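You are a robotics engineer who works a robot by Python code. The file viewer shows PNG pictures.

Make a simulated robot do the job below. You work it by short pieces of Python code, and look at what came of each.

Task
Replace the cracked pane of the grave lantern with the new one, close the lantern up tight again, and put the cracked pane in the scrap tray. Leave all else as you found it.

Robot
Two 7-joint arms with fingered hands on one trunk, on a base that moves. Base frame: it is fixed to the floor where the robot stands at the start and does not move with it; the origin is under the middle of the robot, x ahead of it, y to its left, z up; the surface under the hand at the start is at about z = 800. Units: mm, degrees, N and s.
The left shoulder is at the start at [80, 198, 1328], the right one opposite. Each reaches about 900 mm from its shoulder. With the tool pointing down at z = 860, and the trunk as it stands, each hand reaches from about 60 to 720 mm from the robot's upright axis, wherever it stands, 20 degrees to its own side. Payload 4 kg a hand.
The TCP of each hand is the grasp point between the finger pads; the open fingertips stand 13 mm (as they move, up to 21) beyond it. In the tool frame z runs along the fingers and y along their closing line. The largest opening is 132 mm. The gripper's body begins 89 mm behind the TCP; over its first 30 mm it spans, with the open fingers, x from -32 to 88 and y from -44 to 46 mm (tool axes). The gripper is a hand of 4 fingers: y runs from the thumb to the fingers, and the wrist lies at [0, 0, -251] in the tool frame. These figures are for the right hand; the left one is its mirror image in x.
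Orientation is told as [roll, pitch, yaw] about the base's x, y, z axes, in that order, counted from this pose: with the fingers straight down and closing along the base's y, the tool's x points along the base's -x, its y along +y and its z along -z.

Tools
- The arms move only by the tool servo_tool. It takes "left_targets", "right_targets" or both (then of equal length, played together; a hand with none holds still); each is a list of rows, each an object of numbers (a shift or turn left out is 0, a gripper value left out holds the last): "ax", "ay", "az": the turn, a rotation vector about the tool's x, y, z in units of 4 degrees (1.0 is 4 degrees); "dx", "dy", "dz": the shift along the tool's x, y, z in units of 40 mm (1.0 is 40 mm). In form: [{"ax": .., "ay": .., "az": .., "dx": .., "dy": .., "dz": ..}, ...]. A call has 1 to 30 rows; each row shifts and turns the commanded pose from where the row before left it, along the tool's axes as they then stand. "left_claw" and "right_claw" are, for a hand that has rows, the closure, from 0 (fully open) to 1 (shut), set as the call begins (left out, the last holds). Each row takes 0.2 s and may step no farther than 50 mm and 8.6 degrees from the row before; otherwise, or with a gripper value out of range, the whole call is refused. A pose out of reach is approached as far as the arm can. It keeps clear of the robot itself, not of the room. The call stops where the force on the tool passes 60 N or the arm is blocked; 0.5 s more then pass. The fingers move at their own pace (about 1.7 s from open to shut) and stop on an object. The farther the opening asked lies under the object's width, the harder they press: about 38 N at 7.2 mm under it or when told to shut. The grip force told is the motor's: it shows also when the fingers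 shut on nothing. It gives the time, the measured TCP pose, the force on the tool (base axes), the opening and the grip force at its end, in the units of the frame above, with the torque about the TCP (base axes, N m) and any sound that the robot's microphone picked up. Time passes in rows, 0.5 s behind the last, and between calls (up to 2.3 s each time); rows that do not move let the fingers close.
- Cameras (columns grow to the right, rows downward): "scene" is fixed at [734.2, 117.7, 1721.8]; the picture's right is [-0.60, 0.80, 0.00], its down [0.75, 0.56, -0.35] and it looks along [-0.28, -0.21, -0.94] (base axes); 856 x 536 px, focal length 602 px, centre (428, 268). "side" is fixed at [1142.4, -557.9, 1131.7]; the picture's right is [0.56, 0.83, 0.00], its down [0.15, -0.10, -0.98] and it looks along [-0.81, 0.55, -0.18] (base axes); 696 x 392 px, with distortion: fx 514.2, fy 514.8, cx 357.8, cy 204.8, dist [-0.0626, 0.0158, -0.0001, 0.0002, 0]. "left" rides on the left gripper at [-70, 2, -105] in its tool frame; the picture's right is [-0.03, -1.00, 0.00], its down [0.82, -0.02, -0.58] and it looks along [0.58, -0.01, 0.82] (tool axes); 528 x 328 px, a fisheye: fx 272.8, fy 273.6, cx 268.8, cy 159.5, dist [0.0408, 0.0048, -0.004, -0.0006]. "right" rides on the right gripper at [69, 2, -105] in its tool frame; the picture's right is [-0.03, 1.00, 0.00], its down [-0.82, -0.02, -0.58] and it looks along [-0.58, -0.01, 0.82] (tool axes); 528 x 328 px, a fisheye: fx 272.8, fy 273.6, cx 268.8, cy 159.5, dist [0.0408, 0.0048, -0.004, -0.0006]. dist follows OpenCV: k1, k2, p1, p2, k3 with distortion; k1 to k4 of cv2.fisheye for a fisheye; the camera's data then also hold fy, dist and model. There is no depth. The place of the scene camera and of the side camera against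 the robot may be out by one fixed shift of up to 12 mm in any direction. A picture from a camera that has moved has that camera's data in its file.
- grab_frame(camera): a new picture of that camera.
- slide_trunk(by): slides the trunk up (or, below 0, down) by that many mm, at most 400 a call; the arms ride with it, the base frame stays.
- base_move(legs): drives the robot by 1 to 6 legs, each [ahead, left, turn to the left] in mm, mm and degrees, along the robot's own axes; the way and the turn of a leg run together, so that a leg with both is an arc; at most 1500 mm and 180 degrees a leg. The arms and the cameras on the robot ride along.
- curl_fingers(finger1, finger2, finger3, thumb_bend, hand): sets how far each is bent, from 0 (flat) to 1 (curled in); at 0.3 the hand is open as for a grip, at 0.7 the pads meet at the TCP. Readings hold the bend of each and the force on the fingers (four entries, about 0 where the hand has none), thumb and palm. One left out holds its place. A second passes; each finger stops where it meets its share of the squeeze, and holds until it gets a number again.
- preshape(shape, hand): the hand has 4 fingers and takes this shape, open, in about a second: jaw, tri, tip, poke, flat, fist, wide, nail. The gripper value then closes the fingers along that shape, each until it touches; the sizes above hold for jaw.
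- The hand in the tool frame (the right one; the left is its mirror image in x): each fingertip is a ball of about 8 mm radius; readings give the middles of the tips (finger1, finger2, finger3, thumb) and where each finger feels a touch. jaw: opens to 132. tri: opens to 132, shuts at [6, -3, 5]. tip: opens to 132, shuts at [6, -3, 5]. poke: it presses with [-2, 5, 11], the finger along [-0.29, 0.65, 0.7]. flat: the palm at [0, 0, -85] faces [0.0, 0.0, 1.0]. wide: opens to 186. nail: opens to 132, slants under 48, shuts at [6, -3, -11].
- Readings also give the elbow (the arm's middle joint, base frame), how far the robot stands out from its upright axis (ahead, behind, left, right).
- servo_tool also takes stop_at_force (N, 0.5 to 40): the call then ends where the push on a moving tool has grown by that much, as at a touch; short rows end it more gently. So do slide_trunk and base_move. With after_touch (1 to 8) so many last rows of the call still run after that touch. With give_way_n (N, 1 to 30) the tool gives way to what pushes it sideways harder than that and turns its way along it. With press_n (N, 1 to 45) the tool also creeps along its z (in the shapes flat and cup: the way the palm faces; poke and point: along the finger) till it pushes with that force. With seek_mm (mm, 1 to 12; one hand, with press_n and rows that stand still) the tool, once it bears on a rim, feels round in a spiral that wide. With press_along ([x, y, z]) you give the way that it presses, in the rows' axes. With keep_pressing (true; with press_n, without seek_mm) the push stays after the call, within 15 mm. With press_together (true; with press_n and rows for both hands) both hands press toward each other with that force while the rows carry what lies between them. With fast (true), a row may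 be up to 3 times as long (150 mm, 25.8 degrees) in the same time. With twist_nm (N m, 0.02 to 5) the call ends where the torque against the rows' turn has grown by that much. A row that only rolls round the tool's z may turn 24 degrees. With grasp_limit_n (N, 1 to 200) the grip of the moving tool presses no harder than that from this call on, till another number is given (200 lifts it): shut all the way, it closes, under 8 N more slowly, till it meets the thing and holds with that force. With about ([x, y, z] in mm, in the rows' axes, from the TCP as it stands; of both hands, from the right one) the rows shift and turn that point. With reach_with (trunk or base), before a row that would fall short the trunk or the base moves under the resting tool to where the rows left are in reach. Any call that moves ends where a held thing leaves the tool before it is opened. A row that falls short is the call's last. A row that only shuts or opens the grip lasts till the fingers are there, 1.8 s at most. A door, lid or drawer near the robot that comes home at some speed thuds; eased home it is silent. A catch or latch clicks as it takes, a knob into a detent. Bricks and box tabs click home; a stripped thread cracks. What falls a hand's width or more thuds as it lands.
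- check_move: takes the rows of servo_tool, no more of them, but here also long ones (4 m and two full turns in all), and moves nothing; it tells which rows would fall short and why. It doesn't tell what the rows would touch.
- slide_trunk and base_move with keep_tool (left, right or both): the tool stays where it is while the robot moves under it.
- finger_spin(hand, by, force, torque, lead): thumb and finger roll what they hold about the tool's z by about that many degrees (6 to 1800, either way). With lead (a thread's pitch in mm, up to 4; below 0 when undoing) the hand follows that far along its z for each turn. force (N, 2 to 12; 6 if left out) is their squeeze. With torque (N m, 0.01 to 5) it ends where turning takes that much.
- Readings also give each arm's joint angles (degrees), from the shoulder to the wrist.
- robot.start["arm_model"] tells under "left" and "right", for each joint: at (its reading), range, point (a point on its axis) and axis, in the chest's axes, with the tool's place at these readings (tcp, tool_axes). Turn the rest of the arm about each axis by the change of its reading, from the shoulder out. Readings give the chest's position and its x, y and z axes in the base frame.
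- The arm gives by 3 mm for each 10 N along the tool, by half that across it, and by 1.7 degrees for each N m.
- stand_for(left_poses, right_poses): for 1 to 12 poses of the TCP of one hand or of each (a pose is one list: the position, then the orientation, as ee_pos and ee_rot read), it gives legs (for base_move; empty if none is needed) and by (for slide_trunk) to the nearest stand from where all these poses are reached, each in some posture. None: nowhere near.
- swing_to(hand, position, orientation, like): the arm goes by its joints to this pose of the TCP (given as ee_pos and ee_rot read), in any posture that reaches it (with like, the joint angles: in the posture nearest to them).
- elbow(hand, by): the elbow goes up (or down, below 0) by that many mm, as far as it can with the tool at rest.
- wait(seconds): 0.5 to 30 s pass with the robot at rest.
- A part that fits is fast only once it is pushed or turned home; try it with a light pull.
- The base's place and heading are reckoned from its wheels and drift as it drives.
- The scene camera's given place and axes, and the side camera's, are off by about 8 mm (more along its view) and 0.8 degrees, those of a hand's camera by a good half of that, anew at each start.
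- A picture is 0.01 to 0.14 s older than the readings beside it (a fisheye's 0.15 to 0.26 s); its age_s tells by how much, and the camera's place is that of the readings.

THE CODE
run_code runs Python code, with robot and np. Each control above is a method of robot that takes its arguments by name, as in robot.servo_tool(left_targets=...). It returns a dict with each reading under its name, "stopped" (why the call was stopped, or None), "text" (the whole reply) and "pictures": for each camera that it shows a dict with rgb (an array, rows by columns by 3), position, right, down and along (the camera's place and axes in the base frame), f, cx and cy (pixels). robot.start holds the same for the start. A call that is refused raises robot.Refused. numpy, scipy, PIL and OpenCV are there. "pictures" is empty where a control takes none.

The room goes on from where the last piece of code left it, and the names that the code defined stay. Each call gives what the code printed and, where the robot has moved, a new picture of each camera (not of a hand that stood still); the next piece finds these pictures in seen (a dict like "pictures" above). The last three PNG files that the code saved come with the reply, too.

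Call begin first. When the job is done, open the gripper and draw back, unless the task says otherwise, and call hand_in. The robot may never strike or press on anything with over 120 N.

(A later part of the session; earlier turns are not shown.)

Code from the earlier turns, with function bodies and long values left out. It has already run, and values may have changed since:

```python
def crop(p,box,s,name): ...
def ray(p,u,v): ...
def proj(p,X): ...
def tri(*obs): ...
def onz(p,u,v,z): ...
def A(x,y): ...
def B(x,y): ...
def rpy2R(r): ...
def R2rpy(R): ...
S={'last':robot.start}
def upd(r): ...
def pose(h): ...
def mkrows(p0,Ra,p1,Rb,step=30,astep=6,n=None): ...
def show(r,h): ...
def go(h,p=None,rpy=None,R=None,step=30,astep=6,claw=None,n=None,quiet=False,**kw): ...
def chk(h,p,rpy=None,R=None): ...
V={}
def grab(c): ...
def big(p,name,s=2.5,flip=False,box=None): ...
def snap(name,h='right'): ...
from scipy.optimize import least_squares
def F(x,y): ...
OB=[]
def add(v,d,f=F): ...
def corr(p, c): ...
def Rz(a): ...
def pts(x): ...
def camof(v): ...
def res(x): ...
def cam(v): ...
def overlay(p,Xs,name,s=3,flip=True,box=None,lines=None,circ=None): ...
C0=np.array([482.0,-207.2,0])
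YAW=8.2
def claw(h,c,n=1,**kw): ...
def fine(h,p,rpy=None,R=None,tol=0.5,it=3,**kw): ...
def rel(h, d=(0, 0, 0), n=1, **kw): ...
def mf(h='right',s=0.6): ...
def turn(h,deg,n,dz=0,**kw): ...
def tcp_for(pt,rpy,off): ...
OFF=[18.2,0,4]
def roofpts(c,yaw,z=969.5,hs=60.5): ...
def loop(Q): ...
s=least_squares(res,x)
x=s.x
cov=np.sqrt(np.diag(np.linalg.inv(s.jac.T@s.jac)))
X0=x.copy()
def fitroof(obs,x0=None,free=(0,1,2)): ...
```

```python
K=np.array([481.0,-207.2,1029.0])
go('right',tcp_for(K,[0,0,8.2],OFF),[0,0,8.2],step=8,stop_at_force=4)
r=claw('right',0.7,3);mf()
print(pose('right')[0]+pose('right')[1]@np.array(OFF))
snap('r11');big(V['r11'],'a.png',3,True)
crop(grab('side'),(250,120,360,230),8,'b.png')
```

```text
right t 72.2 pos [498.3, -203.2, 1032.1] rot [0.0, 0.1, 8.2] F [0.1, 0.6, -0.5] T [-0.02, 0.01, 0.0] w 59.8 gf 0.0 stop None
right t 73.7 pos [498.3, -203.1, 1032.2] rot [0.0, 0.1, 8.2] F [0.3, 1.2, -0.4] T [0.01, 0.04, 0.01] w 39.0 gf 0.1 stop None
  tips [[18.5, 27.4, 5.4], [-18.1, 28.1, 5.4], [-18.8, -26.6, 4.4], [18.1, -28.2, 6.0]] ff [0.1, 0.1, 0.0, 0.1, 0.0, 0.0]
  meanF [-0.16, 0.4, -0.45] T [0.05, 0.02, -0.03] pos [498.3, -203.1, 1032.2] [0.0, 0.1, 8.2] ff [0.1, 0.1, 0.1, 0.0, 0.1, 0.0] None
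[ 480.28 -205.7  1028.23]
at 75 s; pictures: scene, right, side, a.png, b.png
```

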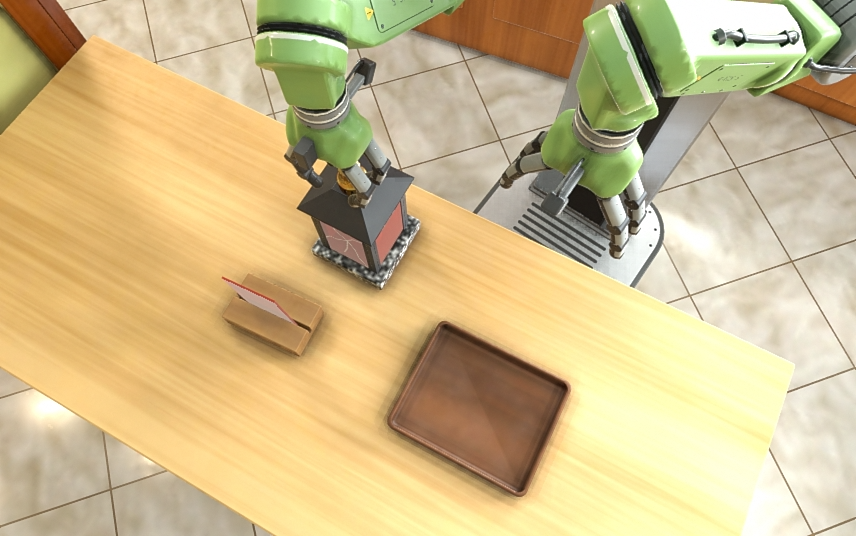

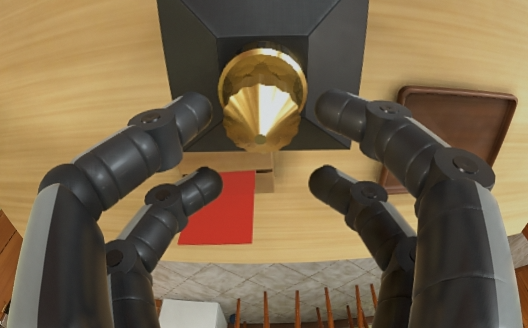

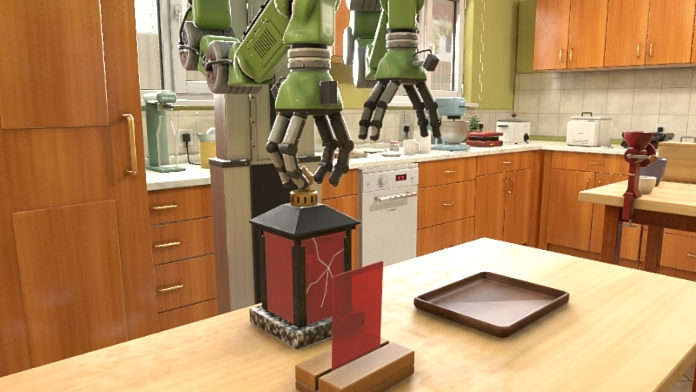

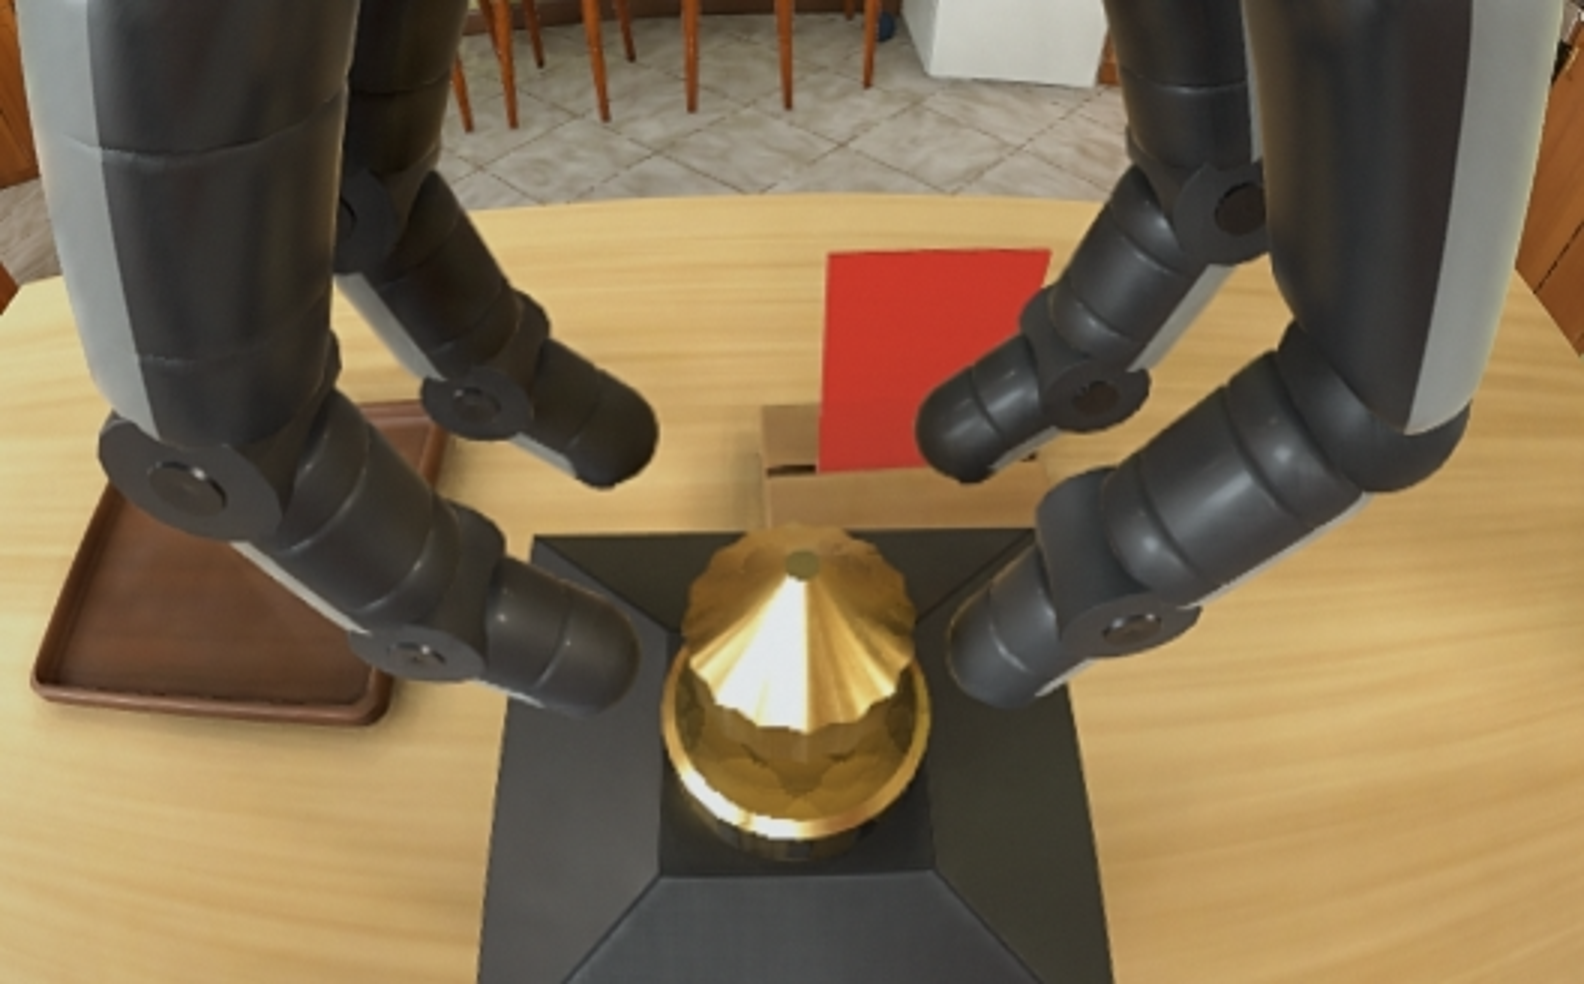

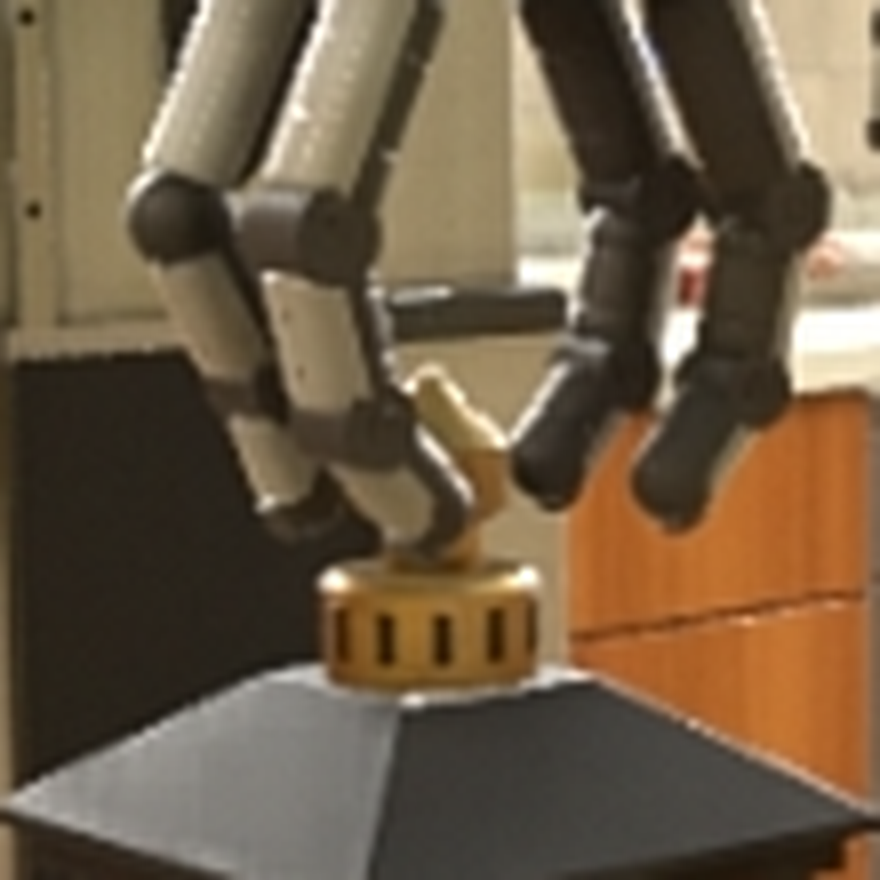

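```python
r=claw('right',1.0,6,grasp_limit_n=20);mf()
snap('r12')
r=turn('right',-20,8,twist_nm=0.3,about=[18.2,0,4]);mf()
snap('r13');big(V['r12'],'a.png',2,True);big(V['r13'],'b.png',2,True)
crop(grab('side'),(240,140,380,340),5,'c.png')
print(r['text'])
```

```text
right t 77.4 pos [498.3, -203.6, 1031.6] rot [0.0, 0.0, 8.2] F [0.0, -2.4, 0.1] T [-0.01, -0.04, 0.03] w 14.4 gf 19.7 stop None
  tips [[18.5, 19.3, 4.9], [-17.3, 5.7, 3.7], [-18.4, -4.6, 3.0], [18.0, -19.3, 5.6]] ff [17.4, 0.0, 0.0, 0.1, 20.4, 0.0]
  meanF [0.13, -2.96, -0.1] T [0.0, -0.03, 0.01] pos [498.3, -203.6, 1031.6] [0.0, 0.1, 8.2] ff [17.6, 0.0, 0.0, 0.0, 20.3, 0.0] [[18.1, 14.5, 4.9], None, None, [18.1, -14.8, 4.2]]
right t 80.4 pos [495.7, -198.2, 1031.8] rot [-0.2, -0.2, 28.0] F [-1.2, -1.0, 0.4] T [-0.03, 0.01, -0.02] w 14.4 gf 19.7 stop None
  meanF [-2.78, -0.75, -0.13] T [0.03, 0.0, -0.06] pos [495.7, -198.2, 1031.7] [0.0, -0.2, 28.1] ff [19.3, 0.1, 0.0, 0.0, 19.0, 0.0] [[18.6, 14.8, 5.4], None, None, [17.7, -14.6, 4.7]]
clock: 80.4
left_ee_pos: [385.7, 52.6, 1087.5]
left_ee_rot: [0.1, 0.1, 0.0]
left_force: [0.5, 0.3, -0.9]
left_wrist_torque: [0.01, 0.02, -0.01]
left_gripper_width: 131.8
left_grip_force: 0.0
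left_shape: jaw
left_bend: [0.3, 0.3, 0.3, 0.3]
left_finger forces: [0.1, 0.1, 0.0, 0.1, 0.1, 0.1]
left_fingertips: [[-18.1, 74.4, 4.8], [18.1, 74.1, 5.1], [17.1, -73.2, 4.9], [-18.5, -73.3, 5.5]]
left_joint angles: [-25.5, -39.7, 94.6, 63.3, 105.2, 164.5, -139.3]
left_elbow: [127.0, 175.0, 1227.5]
right_ee_pos: [495.7, -198.2, 1031.8]
right_ee_rot: [-0.2, -0.2, 28.0]
right_force: [-1.2, -1.0, 0.4]
right_wrist_torque: [-0.03, 0.01, -0.02]
right_gripper_width: 14.4
right_grip_force: 19.7
right_shape: jaw
right_bend: [0.64, 0.71, 0.72, 0.63]
right_finger forces: [19.1, 0.1, 0.0, 0.1, 19.3, 0.1]
right_fingertips: [[18.5, 19.3, 4.9], [-17.3, 5.7, 3.7], [-18.4, -4.6, 3.0], [18.7, -19.2, 5.0]]
right_touch: [[18.7, 14.5, 4.1], -, -, [18.0, -14.4, 4.7]]
right_joint angles: [0.1, -17.1, 77.7, 49.9, 124.3, 142.3, 6.2]
right_elbow: [194.0, -197.9, 1207.7]
right joints allow a turn about the tool's z of: [180.0, -180.0]
trunk travel left (down, up): [-831.0, 9.0]
robot x, y, heading: [-2.2, -0.9, -0.2]
stands out: [555.0, 275.0, 319.0, 275.0]
chest position: [2.0, 0.4, 1424.1]
chest axes: [[1.0, 0.0, -0.0012], [0.0, 1.0, 0.0002], [0.0012, -0.0002, 1.0]]
at 82 s; pictures: scene, right, side, a.png, b.png, c.png
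```

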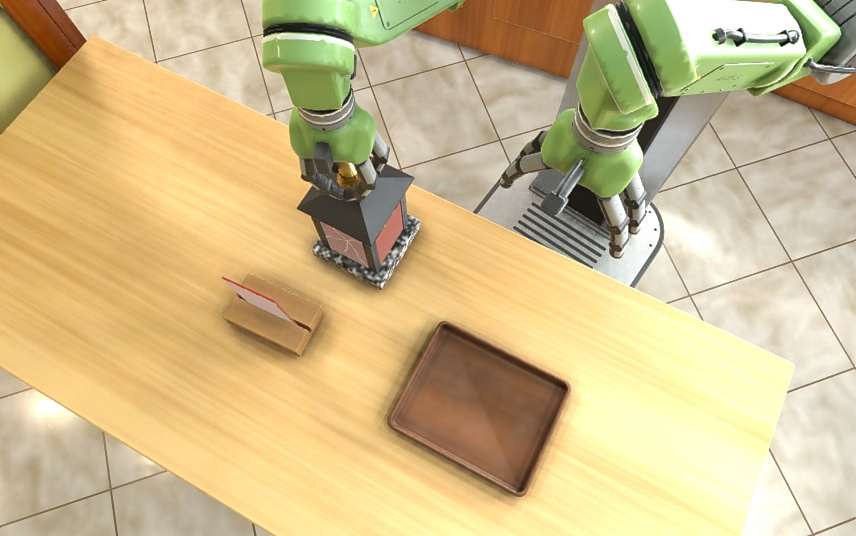

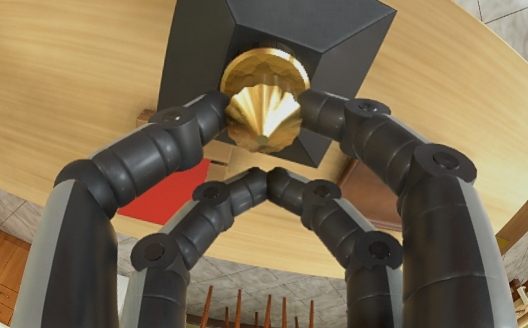

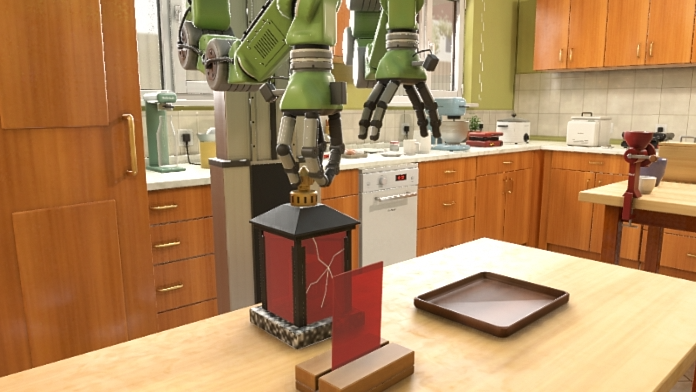

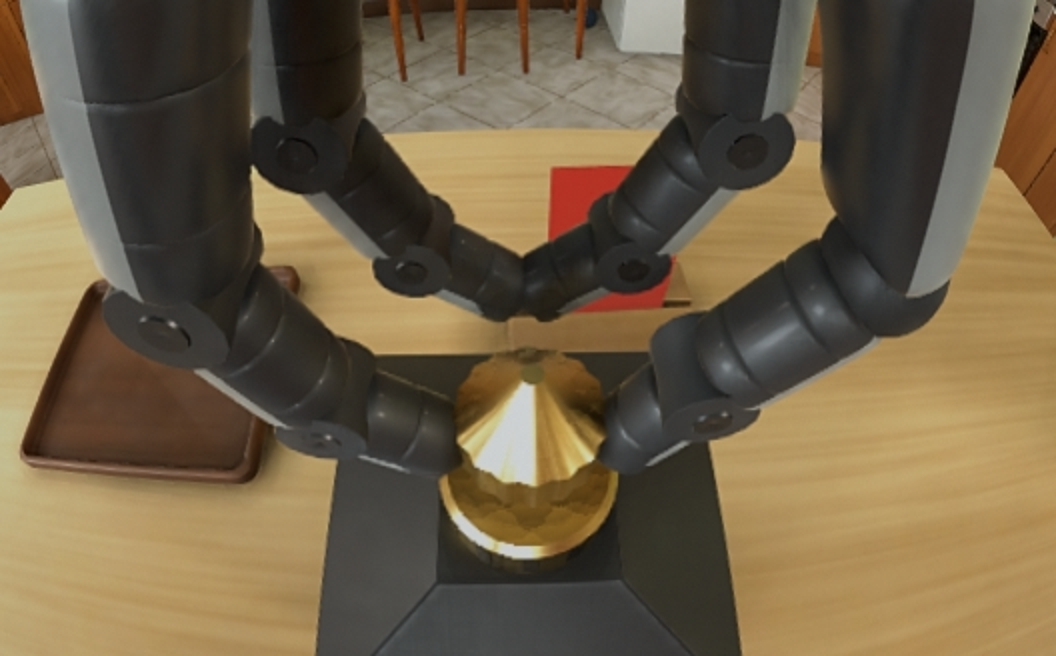

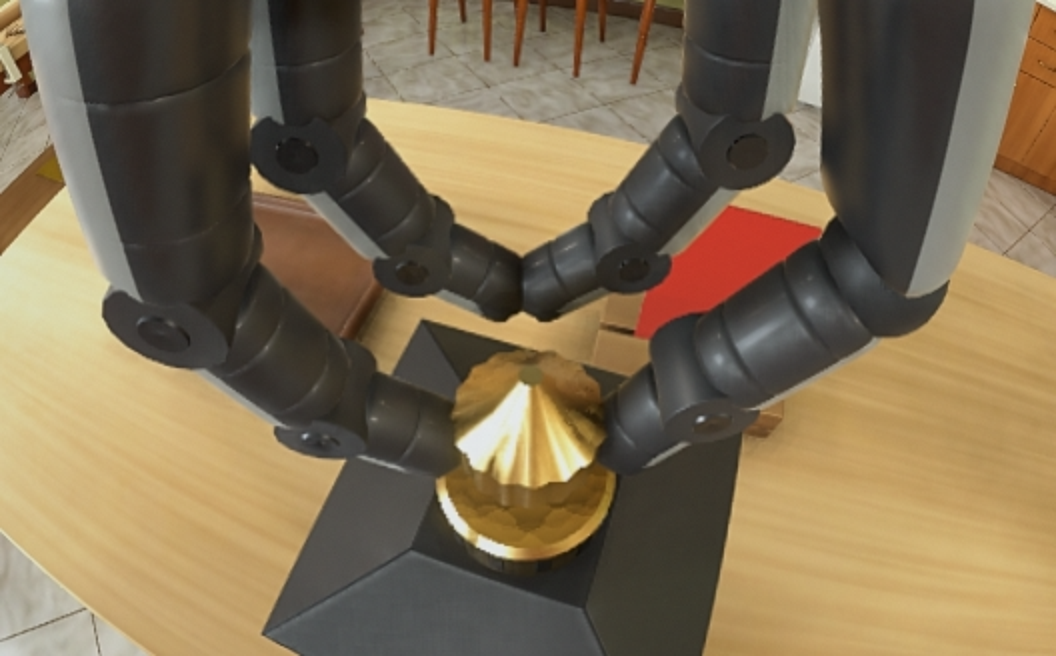

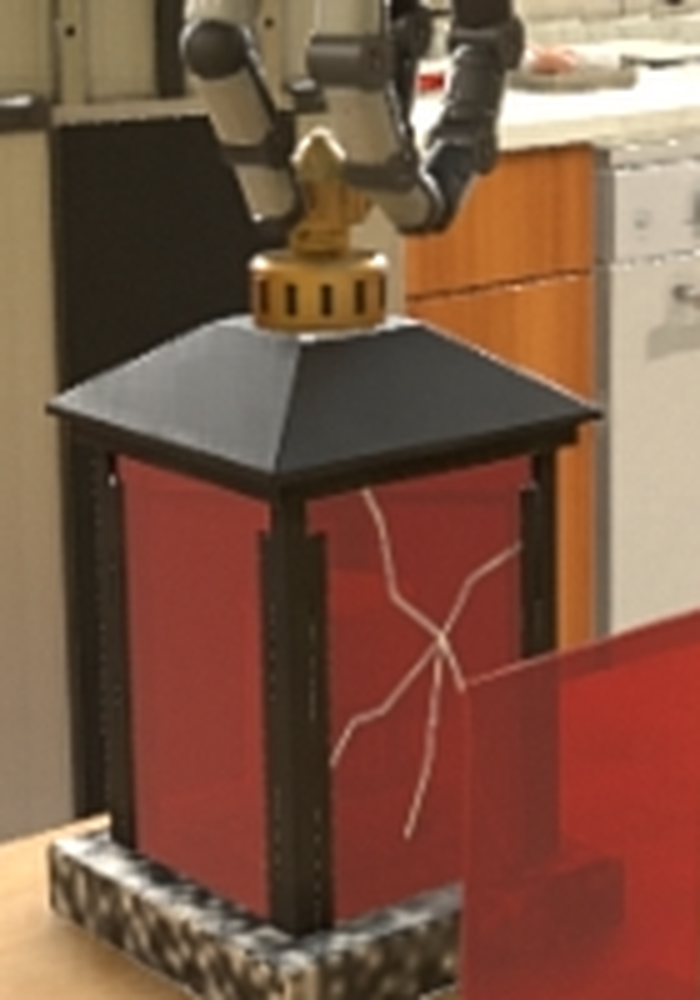

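```python
TOT=[20.0]
def kp(h='right',off=None):
    p,R=pose(h);return p+R@np.array(OFF if off is None else off)
for i in range(4):
    r=turn('right',-40,5,twist_nm=0.3,about=[18.2,0,4]);TOT[0]+=40
    r=mf();print('   knob',kp())
    if r['stopped'] or np.linalg.norm(r['right_mean force'])>7:break
crop(grab('side'),(250,120,360,230),8,'c.png')
```

```text
right t 82.9 pos [487.4, -191.0, 1031.7] rot [-0.2, 0.0, 68.3] F [-3.4, -2.3, -0.5] T [0.01, 0.05, -0.04] w 14.3 gf 19.7 stop None
  meanF [-2.5, -2.38, 0.26] T [0.01, 0.03, -0.06] pos [487.3, -191.0, 1031.7] [-0.2, 0.0, 68.3] ff [20.0, 0.1, 0.1, 0.0, 19.1, 0.0] [[19.5, 14.1, 4.4], None, None, [18.0, -14.3, 4.4]]
   knob [ 480.58 -207.92 1027.7 ]
right t 85.0 pos [475.8, -190.8, 1031.6] rot [-0.4, 0.0, 108.4] F [1.0, -2.3, 0.5] T [-0.02, 0.0, -0.01] w 13.7 gf 19.5 stop None
  meanF [1.7, -2.65, -0.17] T [-0.01, 0.03, -0.02] pos [475.8, -190.8, 1031.6] [-0.4, 0.0, 108.3] ff [19.0, 0.1, 0.0, 0.0, 19.7, 0.0] [[19.4, 13.6, 5.4], None, None, [19.3, -14.4, 5.2]]
   knob [ 481.54 -208.07 1027.6 ]
right t 87.1 pos [465.0, -197.4, 1033.0] rot [-0.4, 0.2, 148.7] F [3.5, 0.8, 0.1] T [0.03, 0.01, -0.03] w 14.1 gf 20.0 stop None
  meanF [3.75, -0.72, -0.01] T [0.01, -0.02, -0.04] pos [465.1, -197.5, 1033.0] [-0.3, 0.2, 148.7] ff [18.6, 0.0, 0.0, 0.0, 20.2, 0.1] [[19.1, 13.8, 5.1], None, None, [18.4, -13.8, 5.5]]
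   knob [ 480.67 -206.94 1029.06]
right t 89.2 pos [464.2, -208.4, 1031.6] rot [0.1, 0.4, -171.5] F [3.6, 1.2, -0.1] T [0.02, -0.01, 0.0] w 14.0 gf 19.6 stop None
  meanF [3.08, 1.76, 0.72] T [0.02, -0.05, -0.04] pos [464.2, -208.4, 1031.6] [0.0, 0.4, -171.5] ff [19.4, 0.0, 0.1, 0.0, 20.9, 0.0] [[18.7, 14.3, 5.5], None, None, [18.3, -14.1, 4.9]]
   knob [ 482.23 -205.71 1027.73]
at 90 s; pictures: scene, right, side, c.png
```

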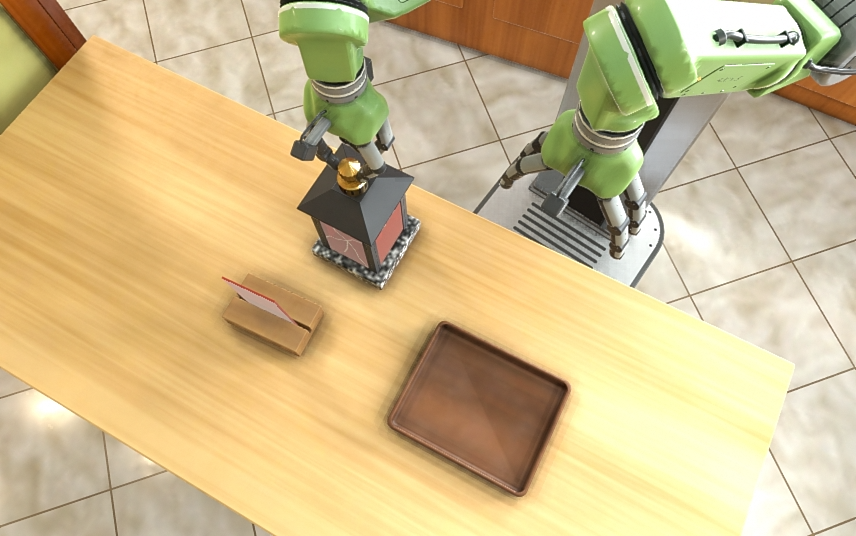

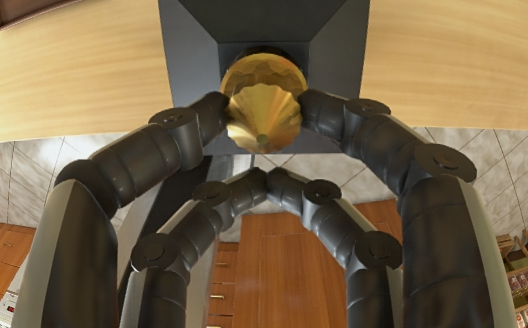

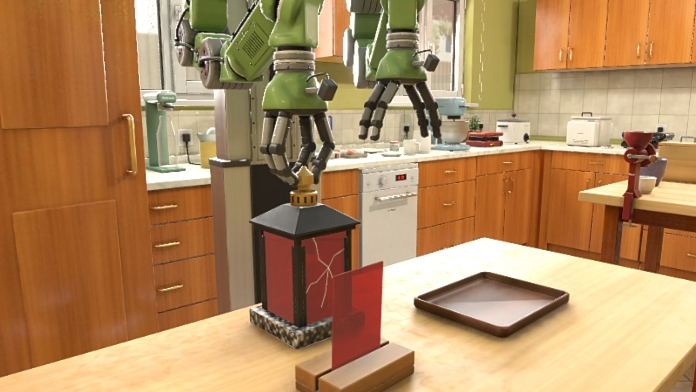

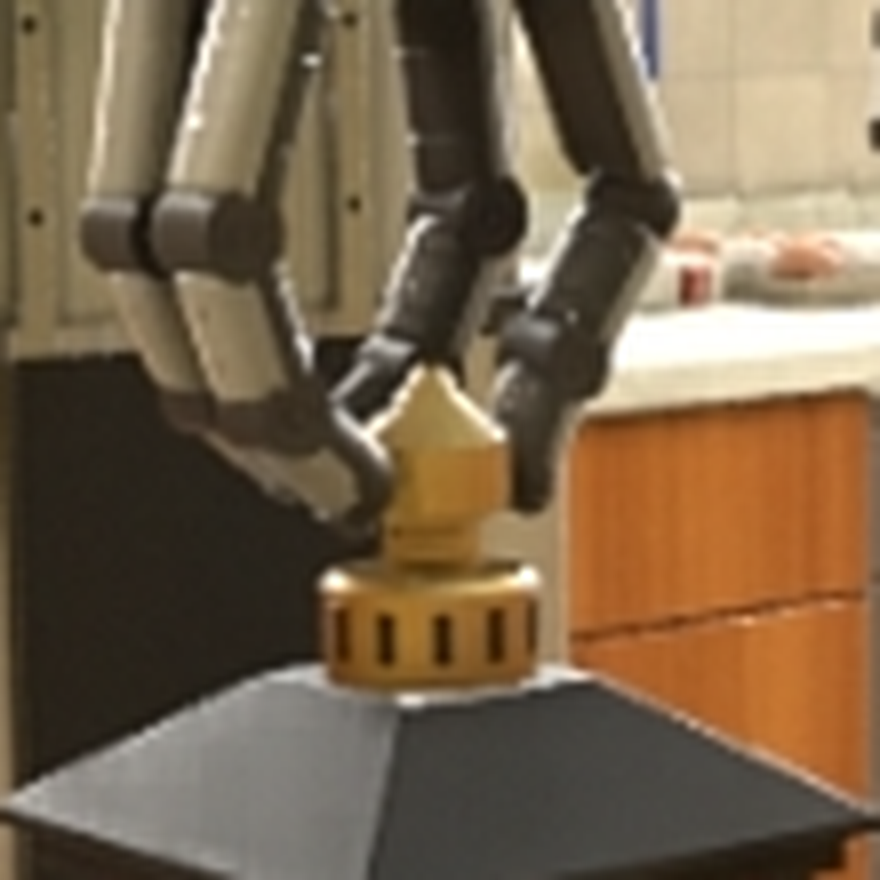

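```python
import time;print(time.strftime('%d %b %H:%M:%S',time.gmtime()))
rel('right',(0,0,2.5),stop_at_force=4);mf();print(kp())
rel('right',(0,0,-1.5));mf()
r=claw('right',0.66,3)
r=turn('right',335,14,about=[18.2,0,4]);print(r['right_joint angles'],kp())
snap('r14');big(V['r14'],'a.png',3,True)
```

```text
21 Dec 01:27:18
right t 90.8 pos [464.3, -208.4, 1031.8] rot [-0.1, 0.2, -171.3] F [3.2, 0.8, 0.8] T [-0.02, 0.0, -0.05] w 14.0 gf 20.0 stop stopped in row 1 (right hand): the force on the tool changed by as much as was asked; the commanded pose now lies on the row's line, as far along as the tool got
  meanF [3.6, 1.32, 0.17] T [0.01, -0.01, -0.01] pos [464.2, -208.4, 1031.8] [-0.1, 0.2, -171.3] ff [19.5, 0.0, 0.0, 0.0, 20.3, 0.1] [[18.5, 14.4, 4.9], None, None, [18.2, -13.5, 5.1]]
[ 482.2  -205.64 1027.86]
right t 92.1 pos [464.2, -208.4, 1031.7] rot [-0.1, 0.3, -171.3] F [3.8, 1.0, 0.6] T [-0.02, -0.02, 0.02] w 14.0 gf 19.9 stop None
  meanF [3.57, 1.58, 0.64] T [0.0, -0.03, -0.02] pos [464.2, -208.5, 1031.7] [-0.1, 0.3, -171.3] ff [19.5, 0.0, 0.1, 0.0, 20.6, 0.0] [[18.2, 14.4, 4.8], None, None, [17.7, -14.4, 4.9]]
right t 94.4 pos [461.8, -211.1, 1030.9] rot [0.0, 0.1, -171.6] F [0.6, -0.6, -0.4] T [0.0, -0.01, 0.01] w 44.4 gf 0.0 stop None
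  tips [[17.4, 31.3, 4.8], [-17.8, 29.7, 5.2], [-18.1, -30.4, 5.2], [17.4, -31.0, 5.2]] ff [0.0, 0.0, 0.0, 0.1, 0.0, 0.0]
Traceback (most recent call last):
  File "code22", line 6, in <module>
    r=turn('right',335,14,about=[18.2,0,4]);print(r['right_joint angles'],kp())
  File "code16", line 5, in turn
    r=upd(robot.servo_tool(**{h+'_targets':[dict(az=deg/4/n,dz=dz/40/n)]*n},**kw));show(r,h);return r
          ~~~~~~~~~~~~~~~~^^^^^^^^^^^^^^^^^^^^^^^^^^^^^^^^^^^^^^^^^^^^^^^^^^^^^^^
Refused: row 1 steps farther than a row can; nothing moved
at 94 s; pictures: scene, right, side
```

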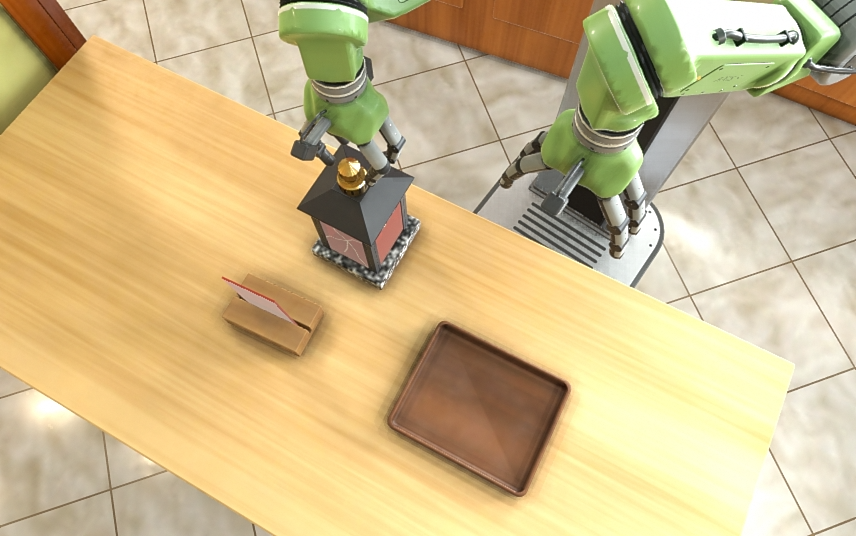

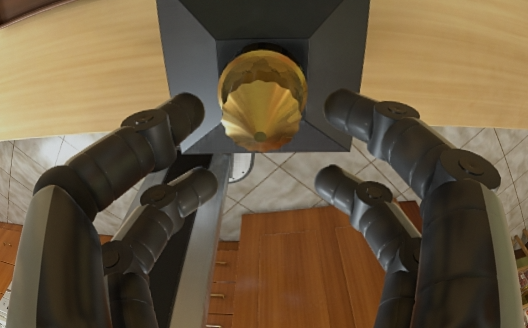

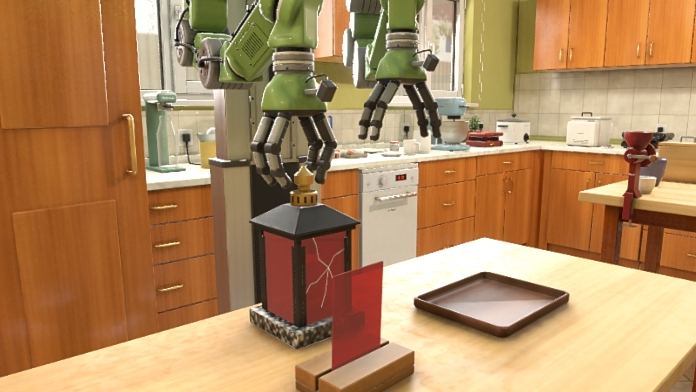

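```python
def turn(h,deg,step=8.4,dz=0,quiet=False,**kw):
    n=int(np.ceil(abs(deg)/step));rows=[dict(az=deg/4/n,dz=dz/40/n)]*n
    while rows:
        r=upd(robot.servo_tool(**{h+'_targets':rows[:30]},**kw));rows=rows[30:]
        if r['stopped']:break
    if not quiet:show(r,h)
    return r
r=turn('right',325,about=[18.2,0,4]);print(r['right_joint angles'],kp())
K=np.array([481.2,-207.0,1029.0])
yw=S['last']['right_ee_rot'][2]
fine('right',tcp_for(K,[0,0,yw],OFF),[0,0,yw],tol=0.8,it=2);print(kp())
r=claw('right',1.0,6,grasp_limit_n=16);mf();print(kp())
snap('r14');big(V['r14'],'a.png',3,True)
```

```text
right t 103.1 pos [467.3, -218.8, 1034.8] rot [0.1, 0.0, -136.4] F [-0.5, -0.6, 0.5] T [0.01, -0.02, -0.01] w 44.4 gf 0.0 stop None
[3.1, -16.9, 63.1, 70.5, 111.0, 158.2, 154.3] [ 480.48 -206.25 1030.8 ]
right t 104.8 pos [467.0, -221.8, 1032.1] rot [0.1, 0.0, -136.5] F [-0.2, -0.6, 0.7] T [0.01, -0.01, 0.0] w 44.4 gf 0.0 stop None
[ 480.21 -209.28 1028.1 ]
right t 107.1 pos [466.4, -219.8, 1031.1] rot [0.0, -0.1, -136.5] F [-0.3, 1.0, -0.4] T [-0.03, 0.04, 0.02] w 14.9 gf 16.2 stop None
  tips [[18.8, 19.4, 5.7], [-17.8, 4.0, 4.3], [-17.5, -5.0, 4.3], [17.8, -19.1, 4.7]] ff [14.0, 0.0, 0.0, 0.0, 14.5, 0.0]
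  meanF [-0.39, 0.49, 0.33] T [-0.02, 0.02, -0.01] pos [466.4, -219.8, 1031.1] [0.0, -0.1, -136.5] ff [14.1, 0.1, 0.0, 0.0, 14.7, 0.0] [[18.6, 13.8, 4.8], None, None, [18.0, -13.6, 5.2]]
[ 479.6  -207.28 1027.07]
at 108 s; pictures: scene, right, side, a.png
```

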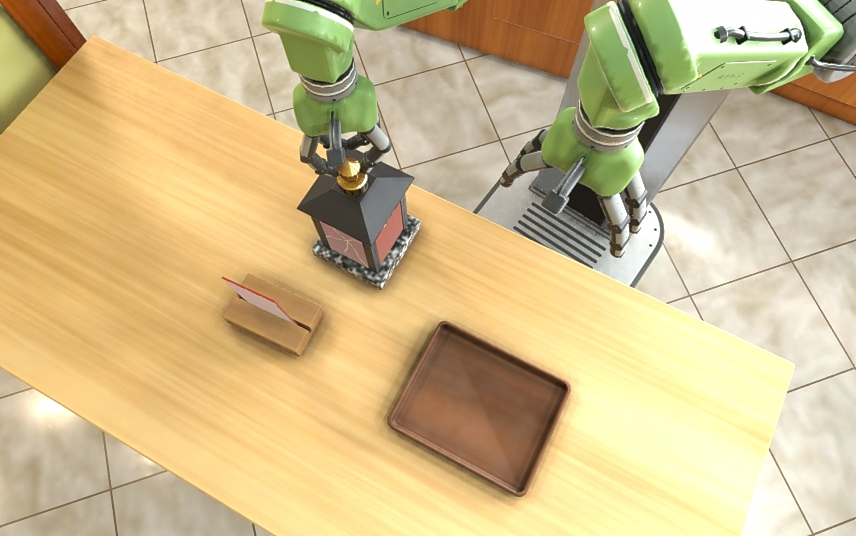

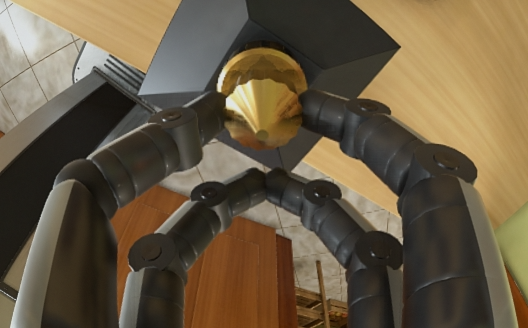

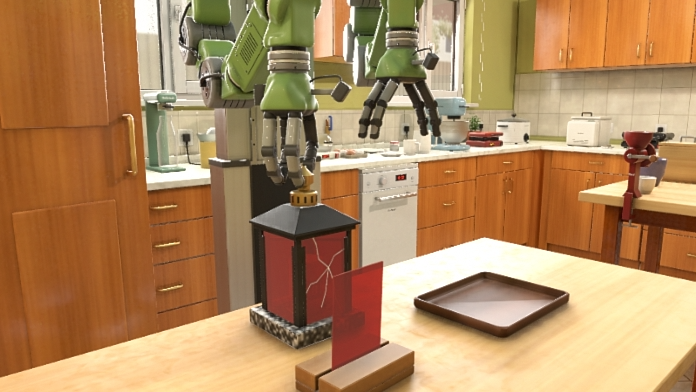

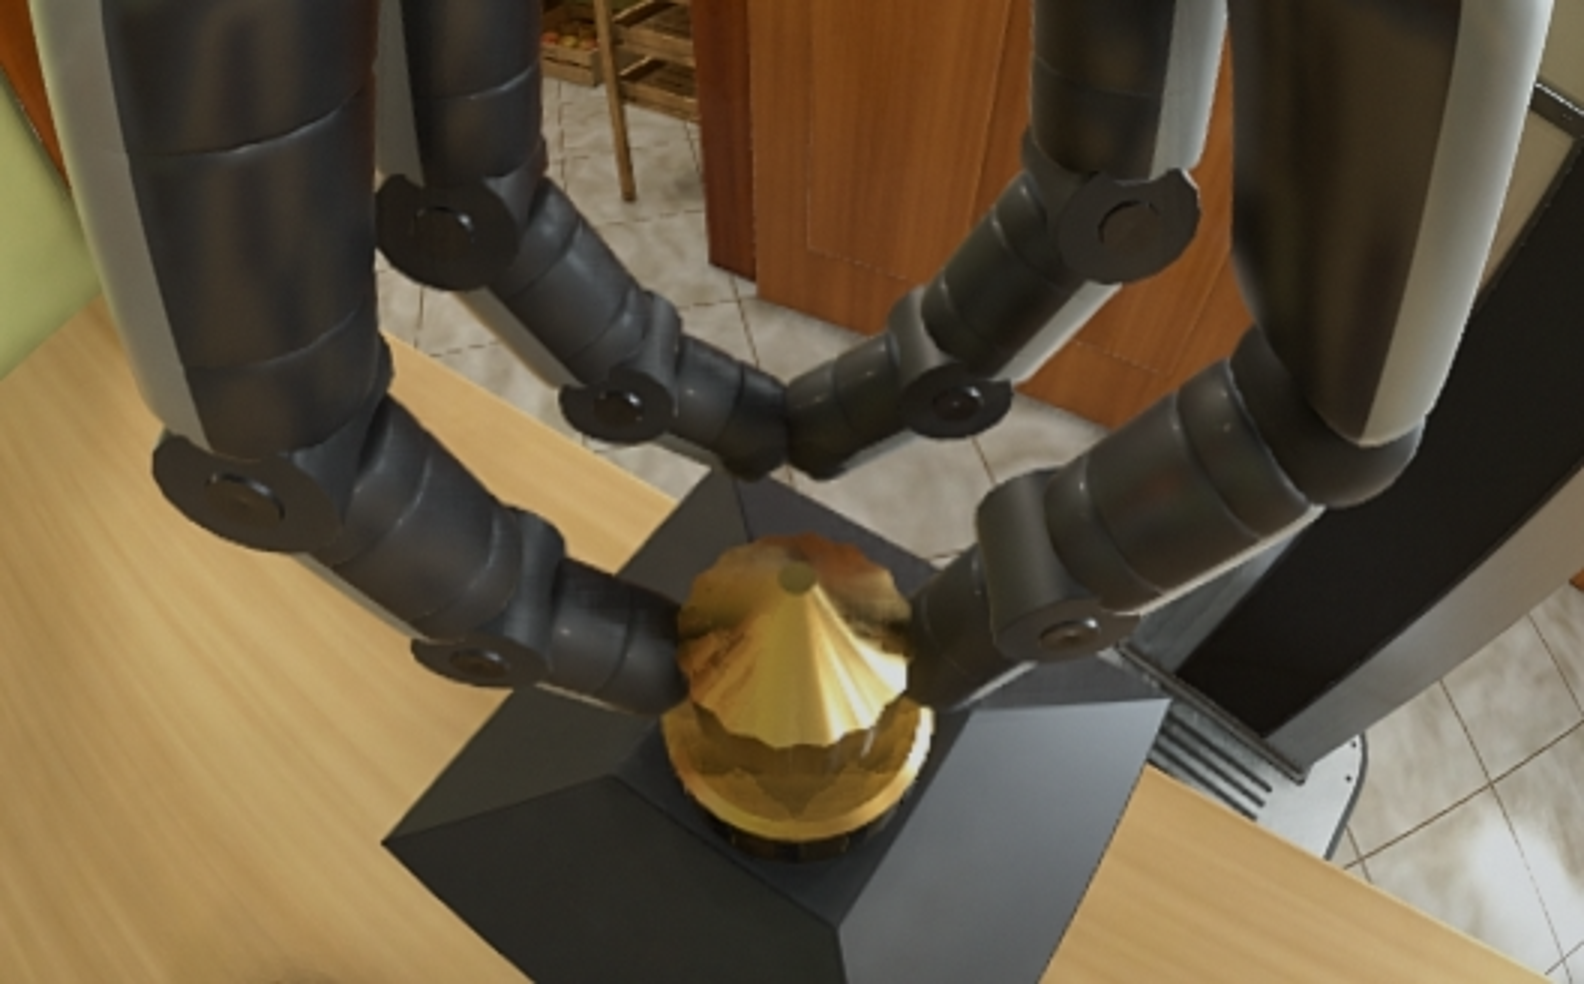

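```python
def stroke(total,seg=65,rise=0.4,fz_t=-1.5):
    done=0
    while done<total-1:
        d=min(seg,total-done)
        f=np.array(S['last'].get('right_mean force',[0,0,0]))
        up=np.clip(rise+0.4*(f[2]-fz_t),-1,1.5)
        r=turn('right',-d,dz=-up,twist_nm=0.3,about=[18.6,0,4],quiet=True);done+=d;TOT[0]+=d
        st=r['stopped'];r=upd(robot.wait(seconds=0.5))
        print(TOT[0],'up %.1f'%up,kp(),r['right_mean force'],r['right_wrist_torque'],r['right_touch'],st)
        if st or np.linalg.norm(r['right_mean force'])>7:return False
    return True
stroke(325)
crop(grab('side'),(250,120,360,230),8,'c.png')
```

```text
245.0 up 1.0 [ 481.2  -208.04 1028.13] [0.03, 0.86, 0.19] [-0.03, 0.01, -0.05] [[18.9, 14.1, 5.0], None, None, [18.2, -14.3, 5.0]] None
310.0 up 1.1 [ 480.93 -207.63 1029.74] [4.06, 1.52, -0.45] [0.0, -0.13, -0.08] [[19.5, 15.0, 5.5], None, None, [19.1, -12.8, 4.6]] None
375.0 up 0.8 [ 481.01 -206.47 1027.8 ] [3.31, 2.0, 0.11] [0.01, -0.01, 0.03] [[19.2, 14.2, 5.6], None, None, [18.8, -12.7, 5.7]] None
440.0 up 1.0 [ 480.53 -205.66 1028.5 ] [-0.44, 2.69, -0.06] [0.02, 0.07, 0.0] [[19.5, 14.0, 5.1], None, None, [18.5, -14.1, 4.6]] None
505.0 up 1.0 [ 480.2  -207.27 1030.13] [-1.11, 1.81, -2.3] [0.0, 0.09, 0.01] [[18.2, 13.3, 5.9], None, None, [18.8, -14.2, 5.3]] None
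at 121 s; pictures: scene, right, side, c.png
```

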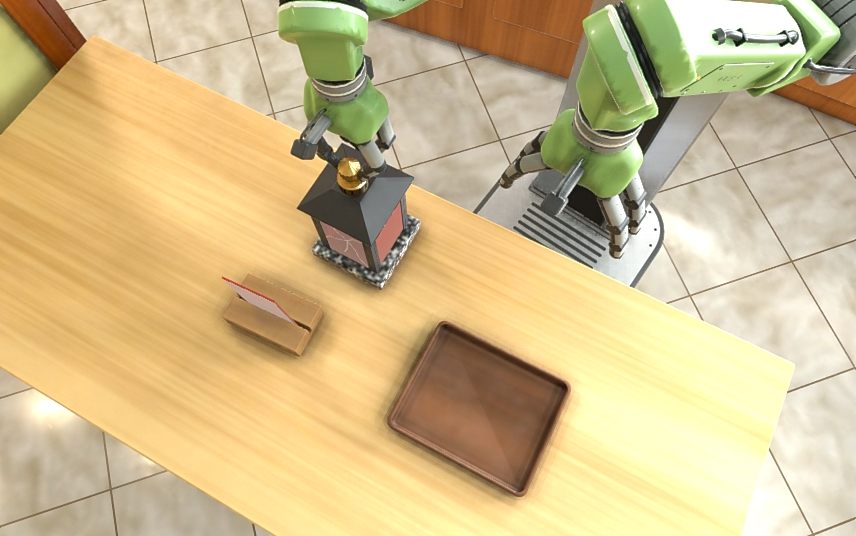

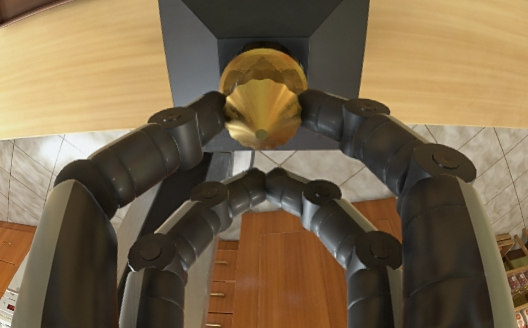

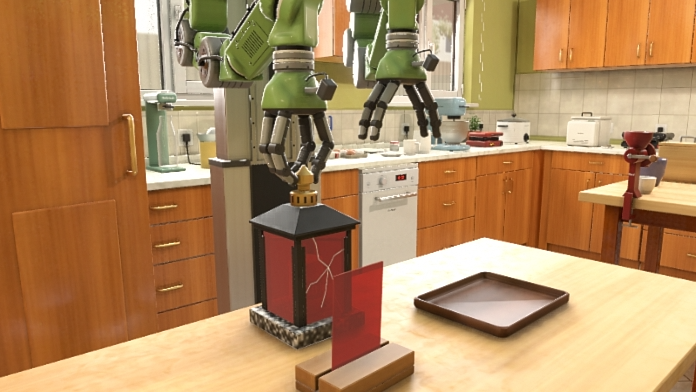

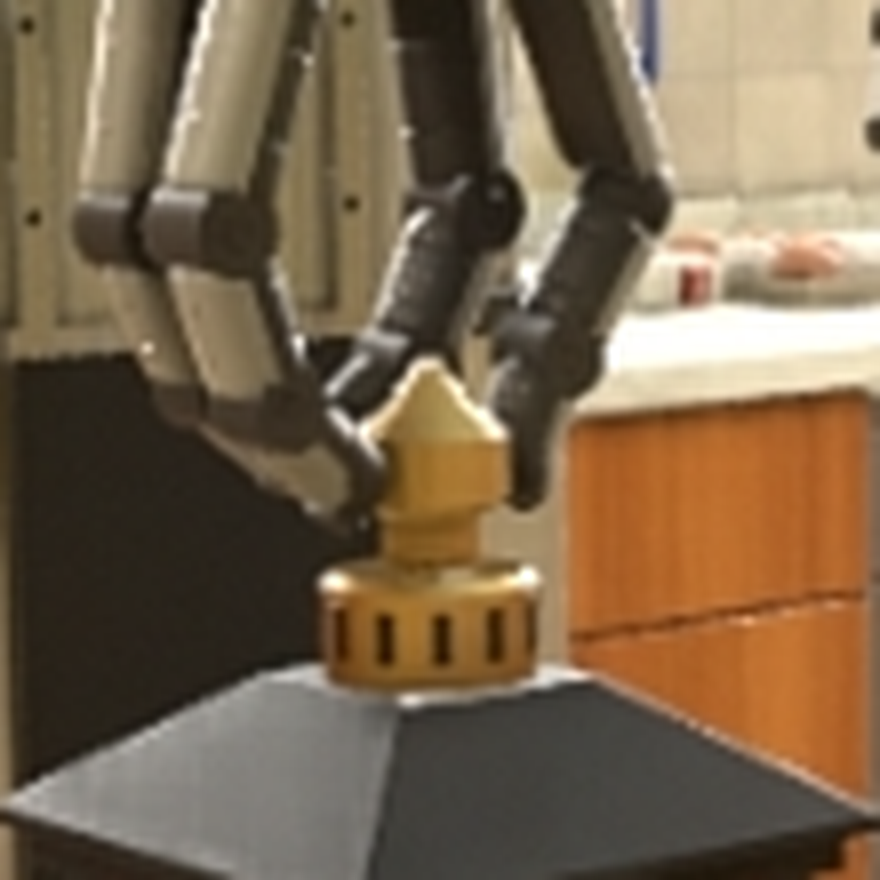

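```python
def recentre(Kt,h='right',gain=0.6,tol=1.0,it=2):
    for i in range(it):
        e=np.array(Kt)-kp(h)
        if np.linalg.norm(e)<tol:break
        p,R=pose(h);yw=R2rpy(R)[2]
        go(h,p+gain*e,[0,0,yw],quiet=True)
    print('  recentred',kp(h))
def regrip(Kt,back=325,f=16):
    r=claw('right',0.66,3)
    r=turn('right',back,about=[18.6,0,4],quiet=True);print('  J7',r['right_joint angles'][6],kp())
    recentre(Kt)
    r=claw('right',1.0,6,grasp_limit_n=f);mf();print(kp())
rel('right',(0,0,-1.5))
regrip([481,-207,1031])
stroke(325)
crop(grab('side'),(250,120,360,230),8,'c.png')
```

```text
right t 121.3 pos [462.3, -210.0, 1034.0] rot [0.0, 0.1, -171.4] F [-2.1, 1.1, -0.8] T [0.01, 0.08, 0.03] w 14.6 gf 16.3 stop None
right t 123.7 pos [463.1, -210.1, 1036.6] rot [0.0, 0.2, -171.5] F [0.8, -0.2, -0.2] T [0.01, -0.02, 0.04] w 45.2 gf 0.2 stop None
  tips [[17.9, 29.9, 5.3], [-17.7, 31.7, 5.1], [-19.0, -29.7, 5.1], [17.9, -30.9, 4.5]] ff [0.1, 0.0, 0.1, 0.0, 0.0, 0.1]
  J7 154.9 [ 480.   -207.63 1031.53]
  recentred [ 480.41 -206.8  1030.54]
right t 136.1 pos [467.4, -219.7, 1034.7] rot [-0.2, -0.2, -136.2] F [-0.3, 0.9, -0.2] T [-0.05, 0.01, -0.02] w 15.9 gf 15.9 stop None
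  tips [[18.2, 19.7, 4.4], [-18.3, 4.0, 5.4], [-17.3, -7.5, 5.1], [16.8, -20.5, 5.5]] ff [6.8, 0.0, 0.1, 0.1, 7.6, 0.0]
  meanF [-0.72, 1.01, 0.08] T [0.01, 0.0, 0.04] pos [467.4, -219.6, 1034.6] [-0.2, -0.2, -136.2] ff [13.3, 0.0, 0.0, 0.0, 14.6, 0.1] [[18.2, 12.3, 3.9], None, None, [17.8, -14.1, 5.1]]
[ 480.52 -207.   1030.54]
570.0 up 1.0 [ 481.19 -207.37 1030.94] [0.17, 1.03, 0.25] [-0.07, -0.04, -0.03] [[19.4, 14.0, 5.0], None, None, [19.2, -13.8, 4.5]] None
635.0 up 1.1 [ 480.85 -208.59 1030.64] [-0.3, 2.37, 0.02] [0.02, 0.0, -0.08] [[18.9, 13.5, 5.1], None, None, [19.4, -14.2, 5.3]] None
700.0 up 1.0 [ 482.04 -205.65 1031.6 ] [-1.49, 2.17, -0.06] [0.03, -0.03, -0.08] [[18.6, 13.6, 4.5], None, None, [17.5, -14.7, 4.5]] None
765.0 up 1.0 [ 480.1  -205.76 1030.56] [-3.44, 2.29, 0.88] [0.01, 0.0, -0.07] [[18.5, 14.4, 3.8], None, None, [18.1, -13.1, 4.6]] None
830.0 up 1.4 [ 480.8  -206.71 1030.8 ] [-1.01, 1.29, -1.26] [0.05, 0.07, -0.02] [[19.0, 13.1, 3.4], None, None, [17.8, -14.1, 4.9]] None
at 150 s; pictures: scene, side, c.png
```

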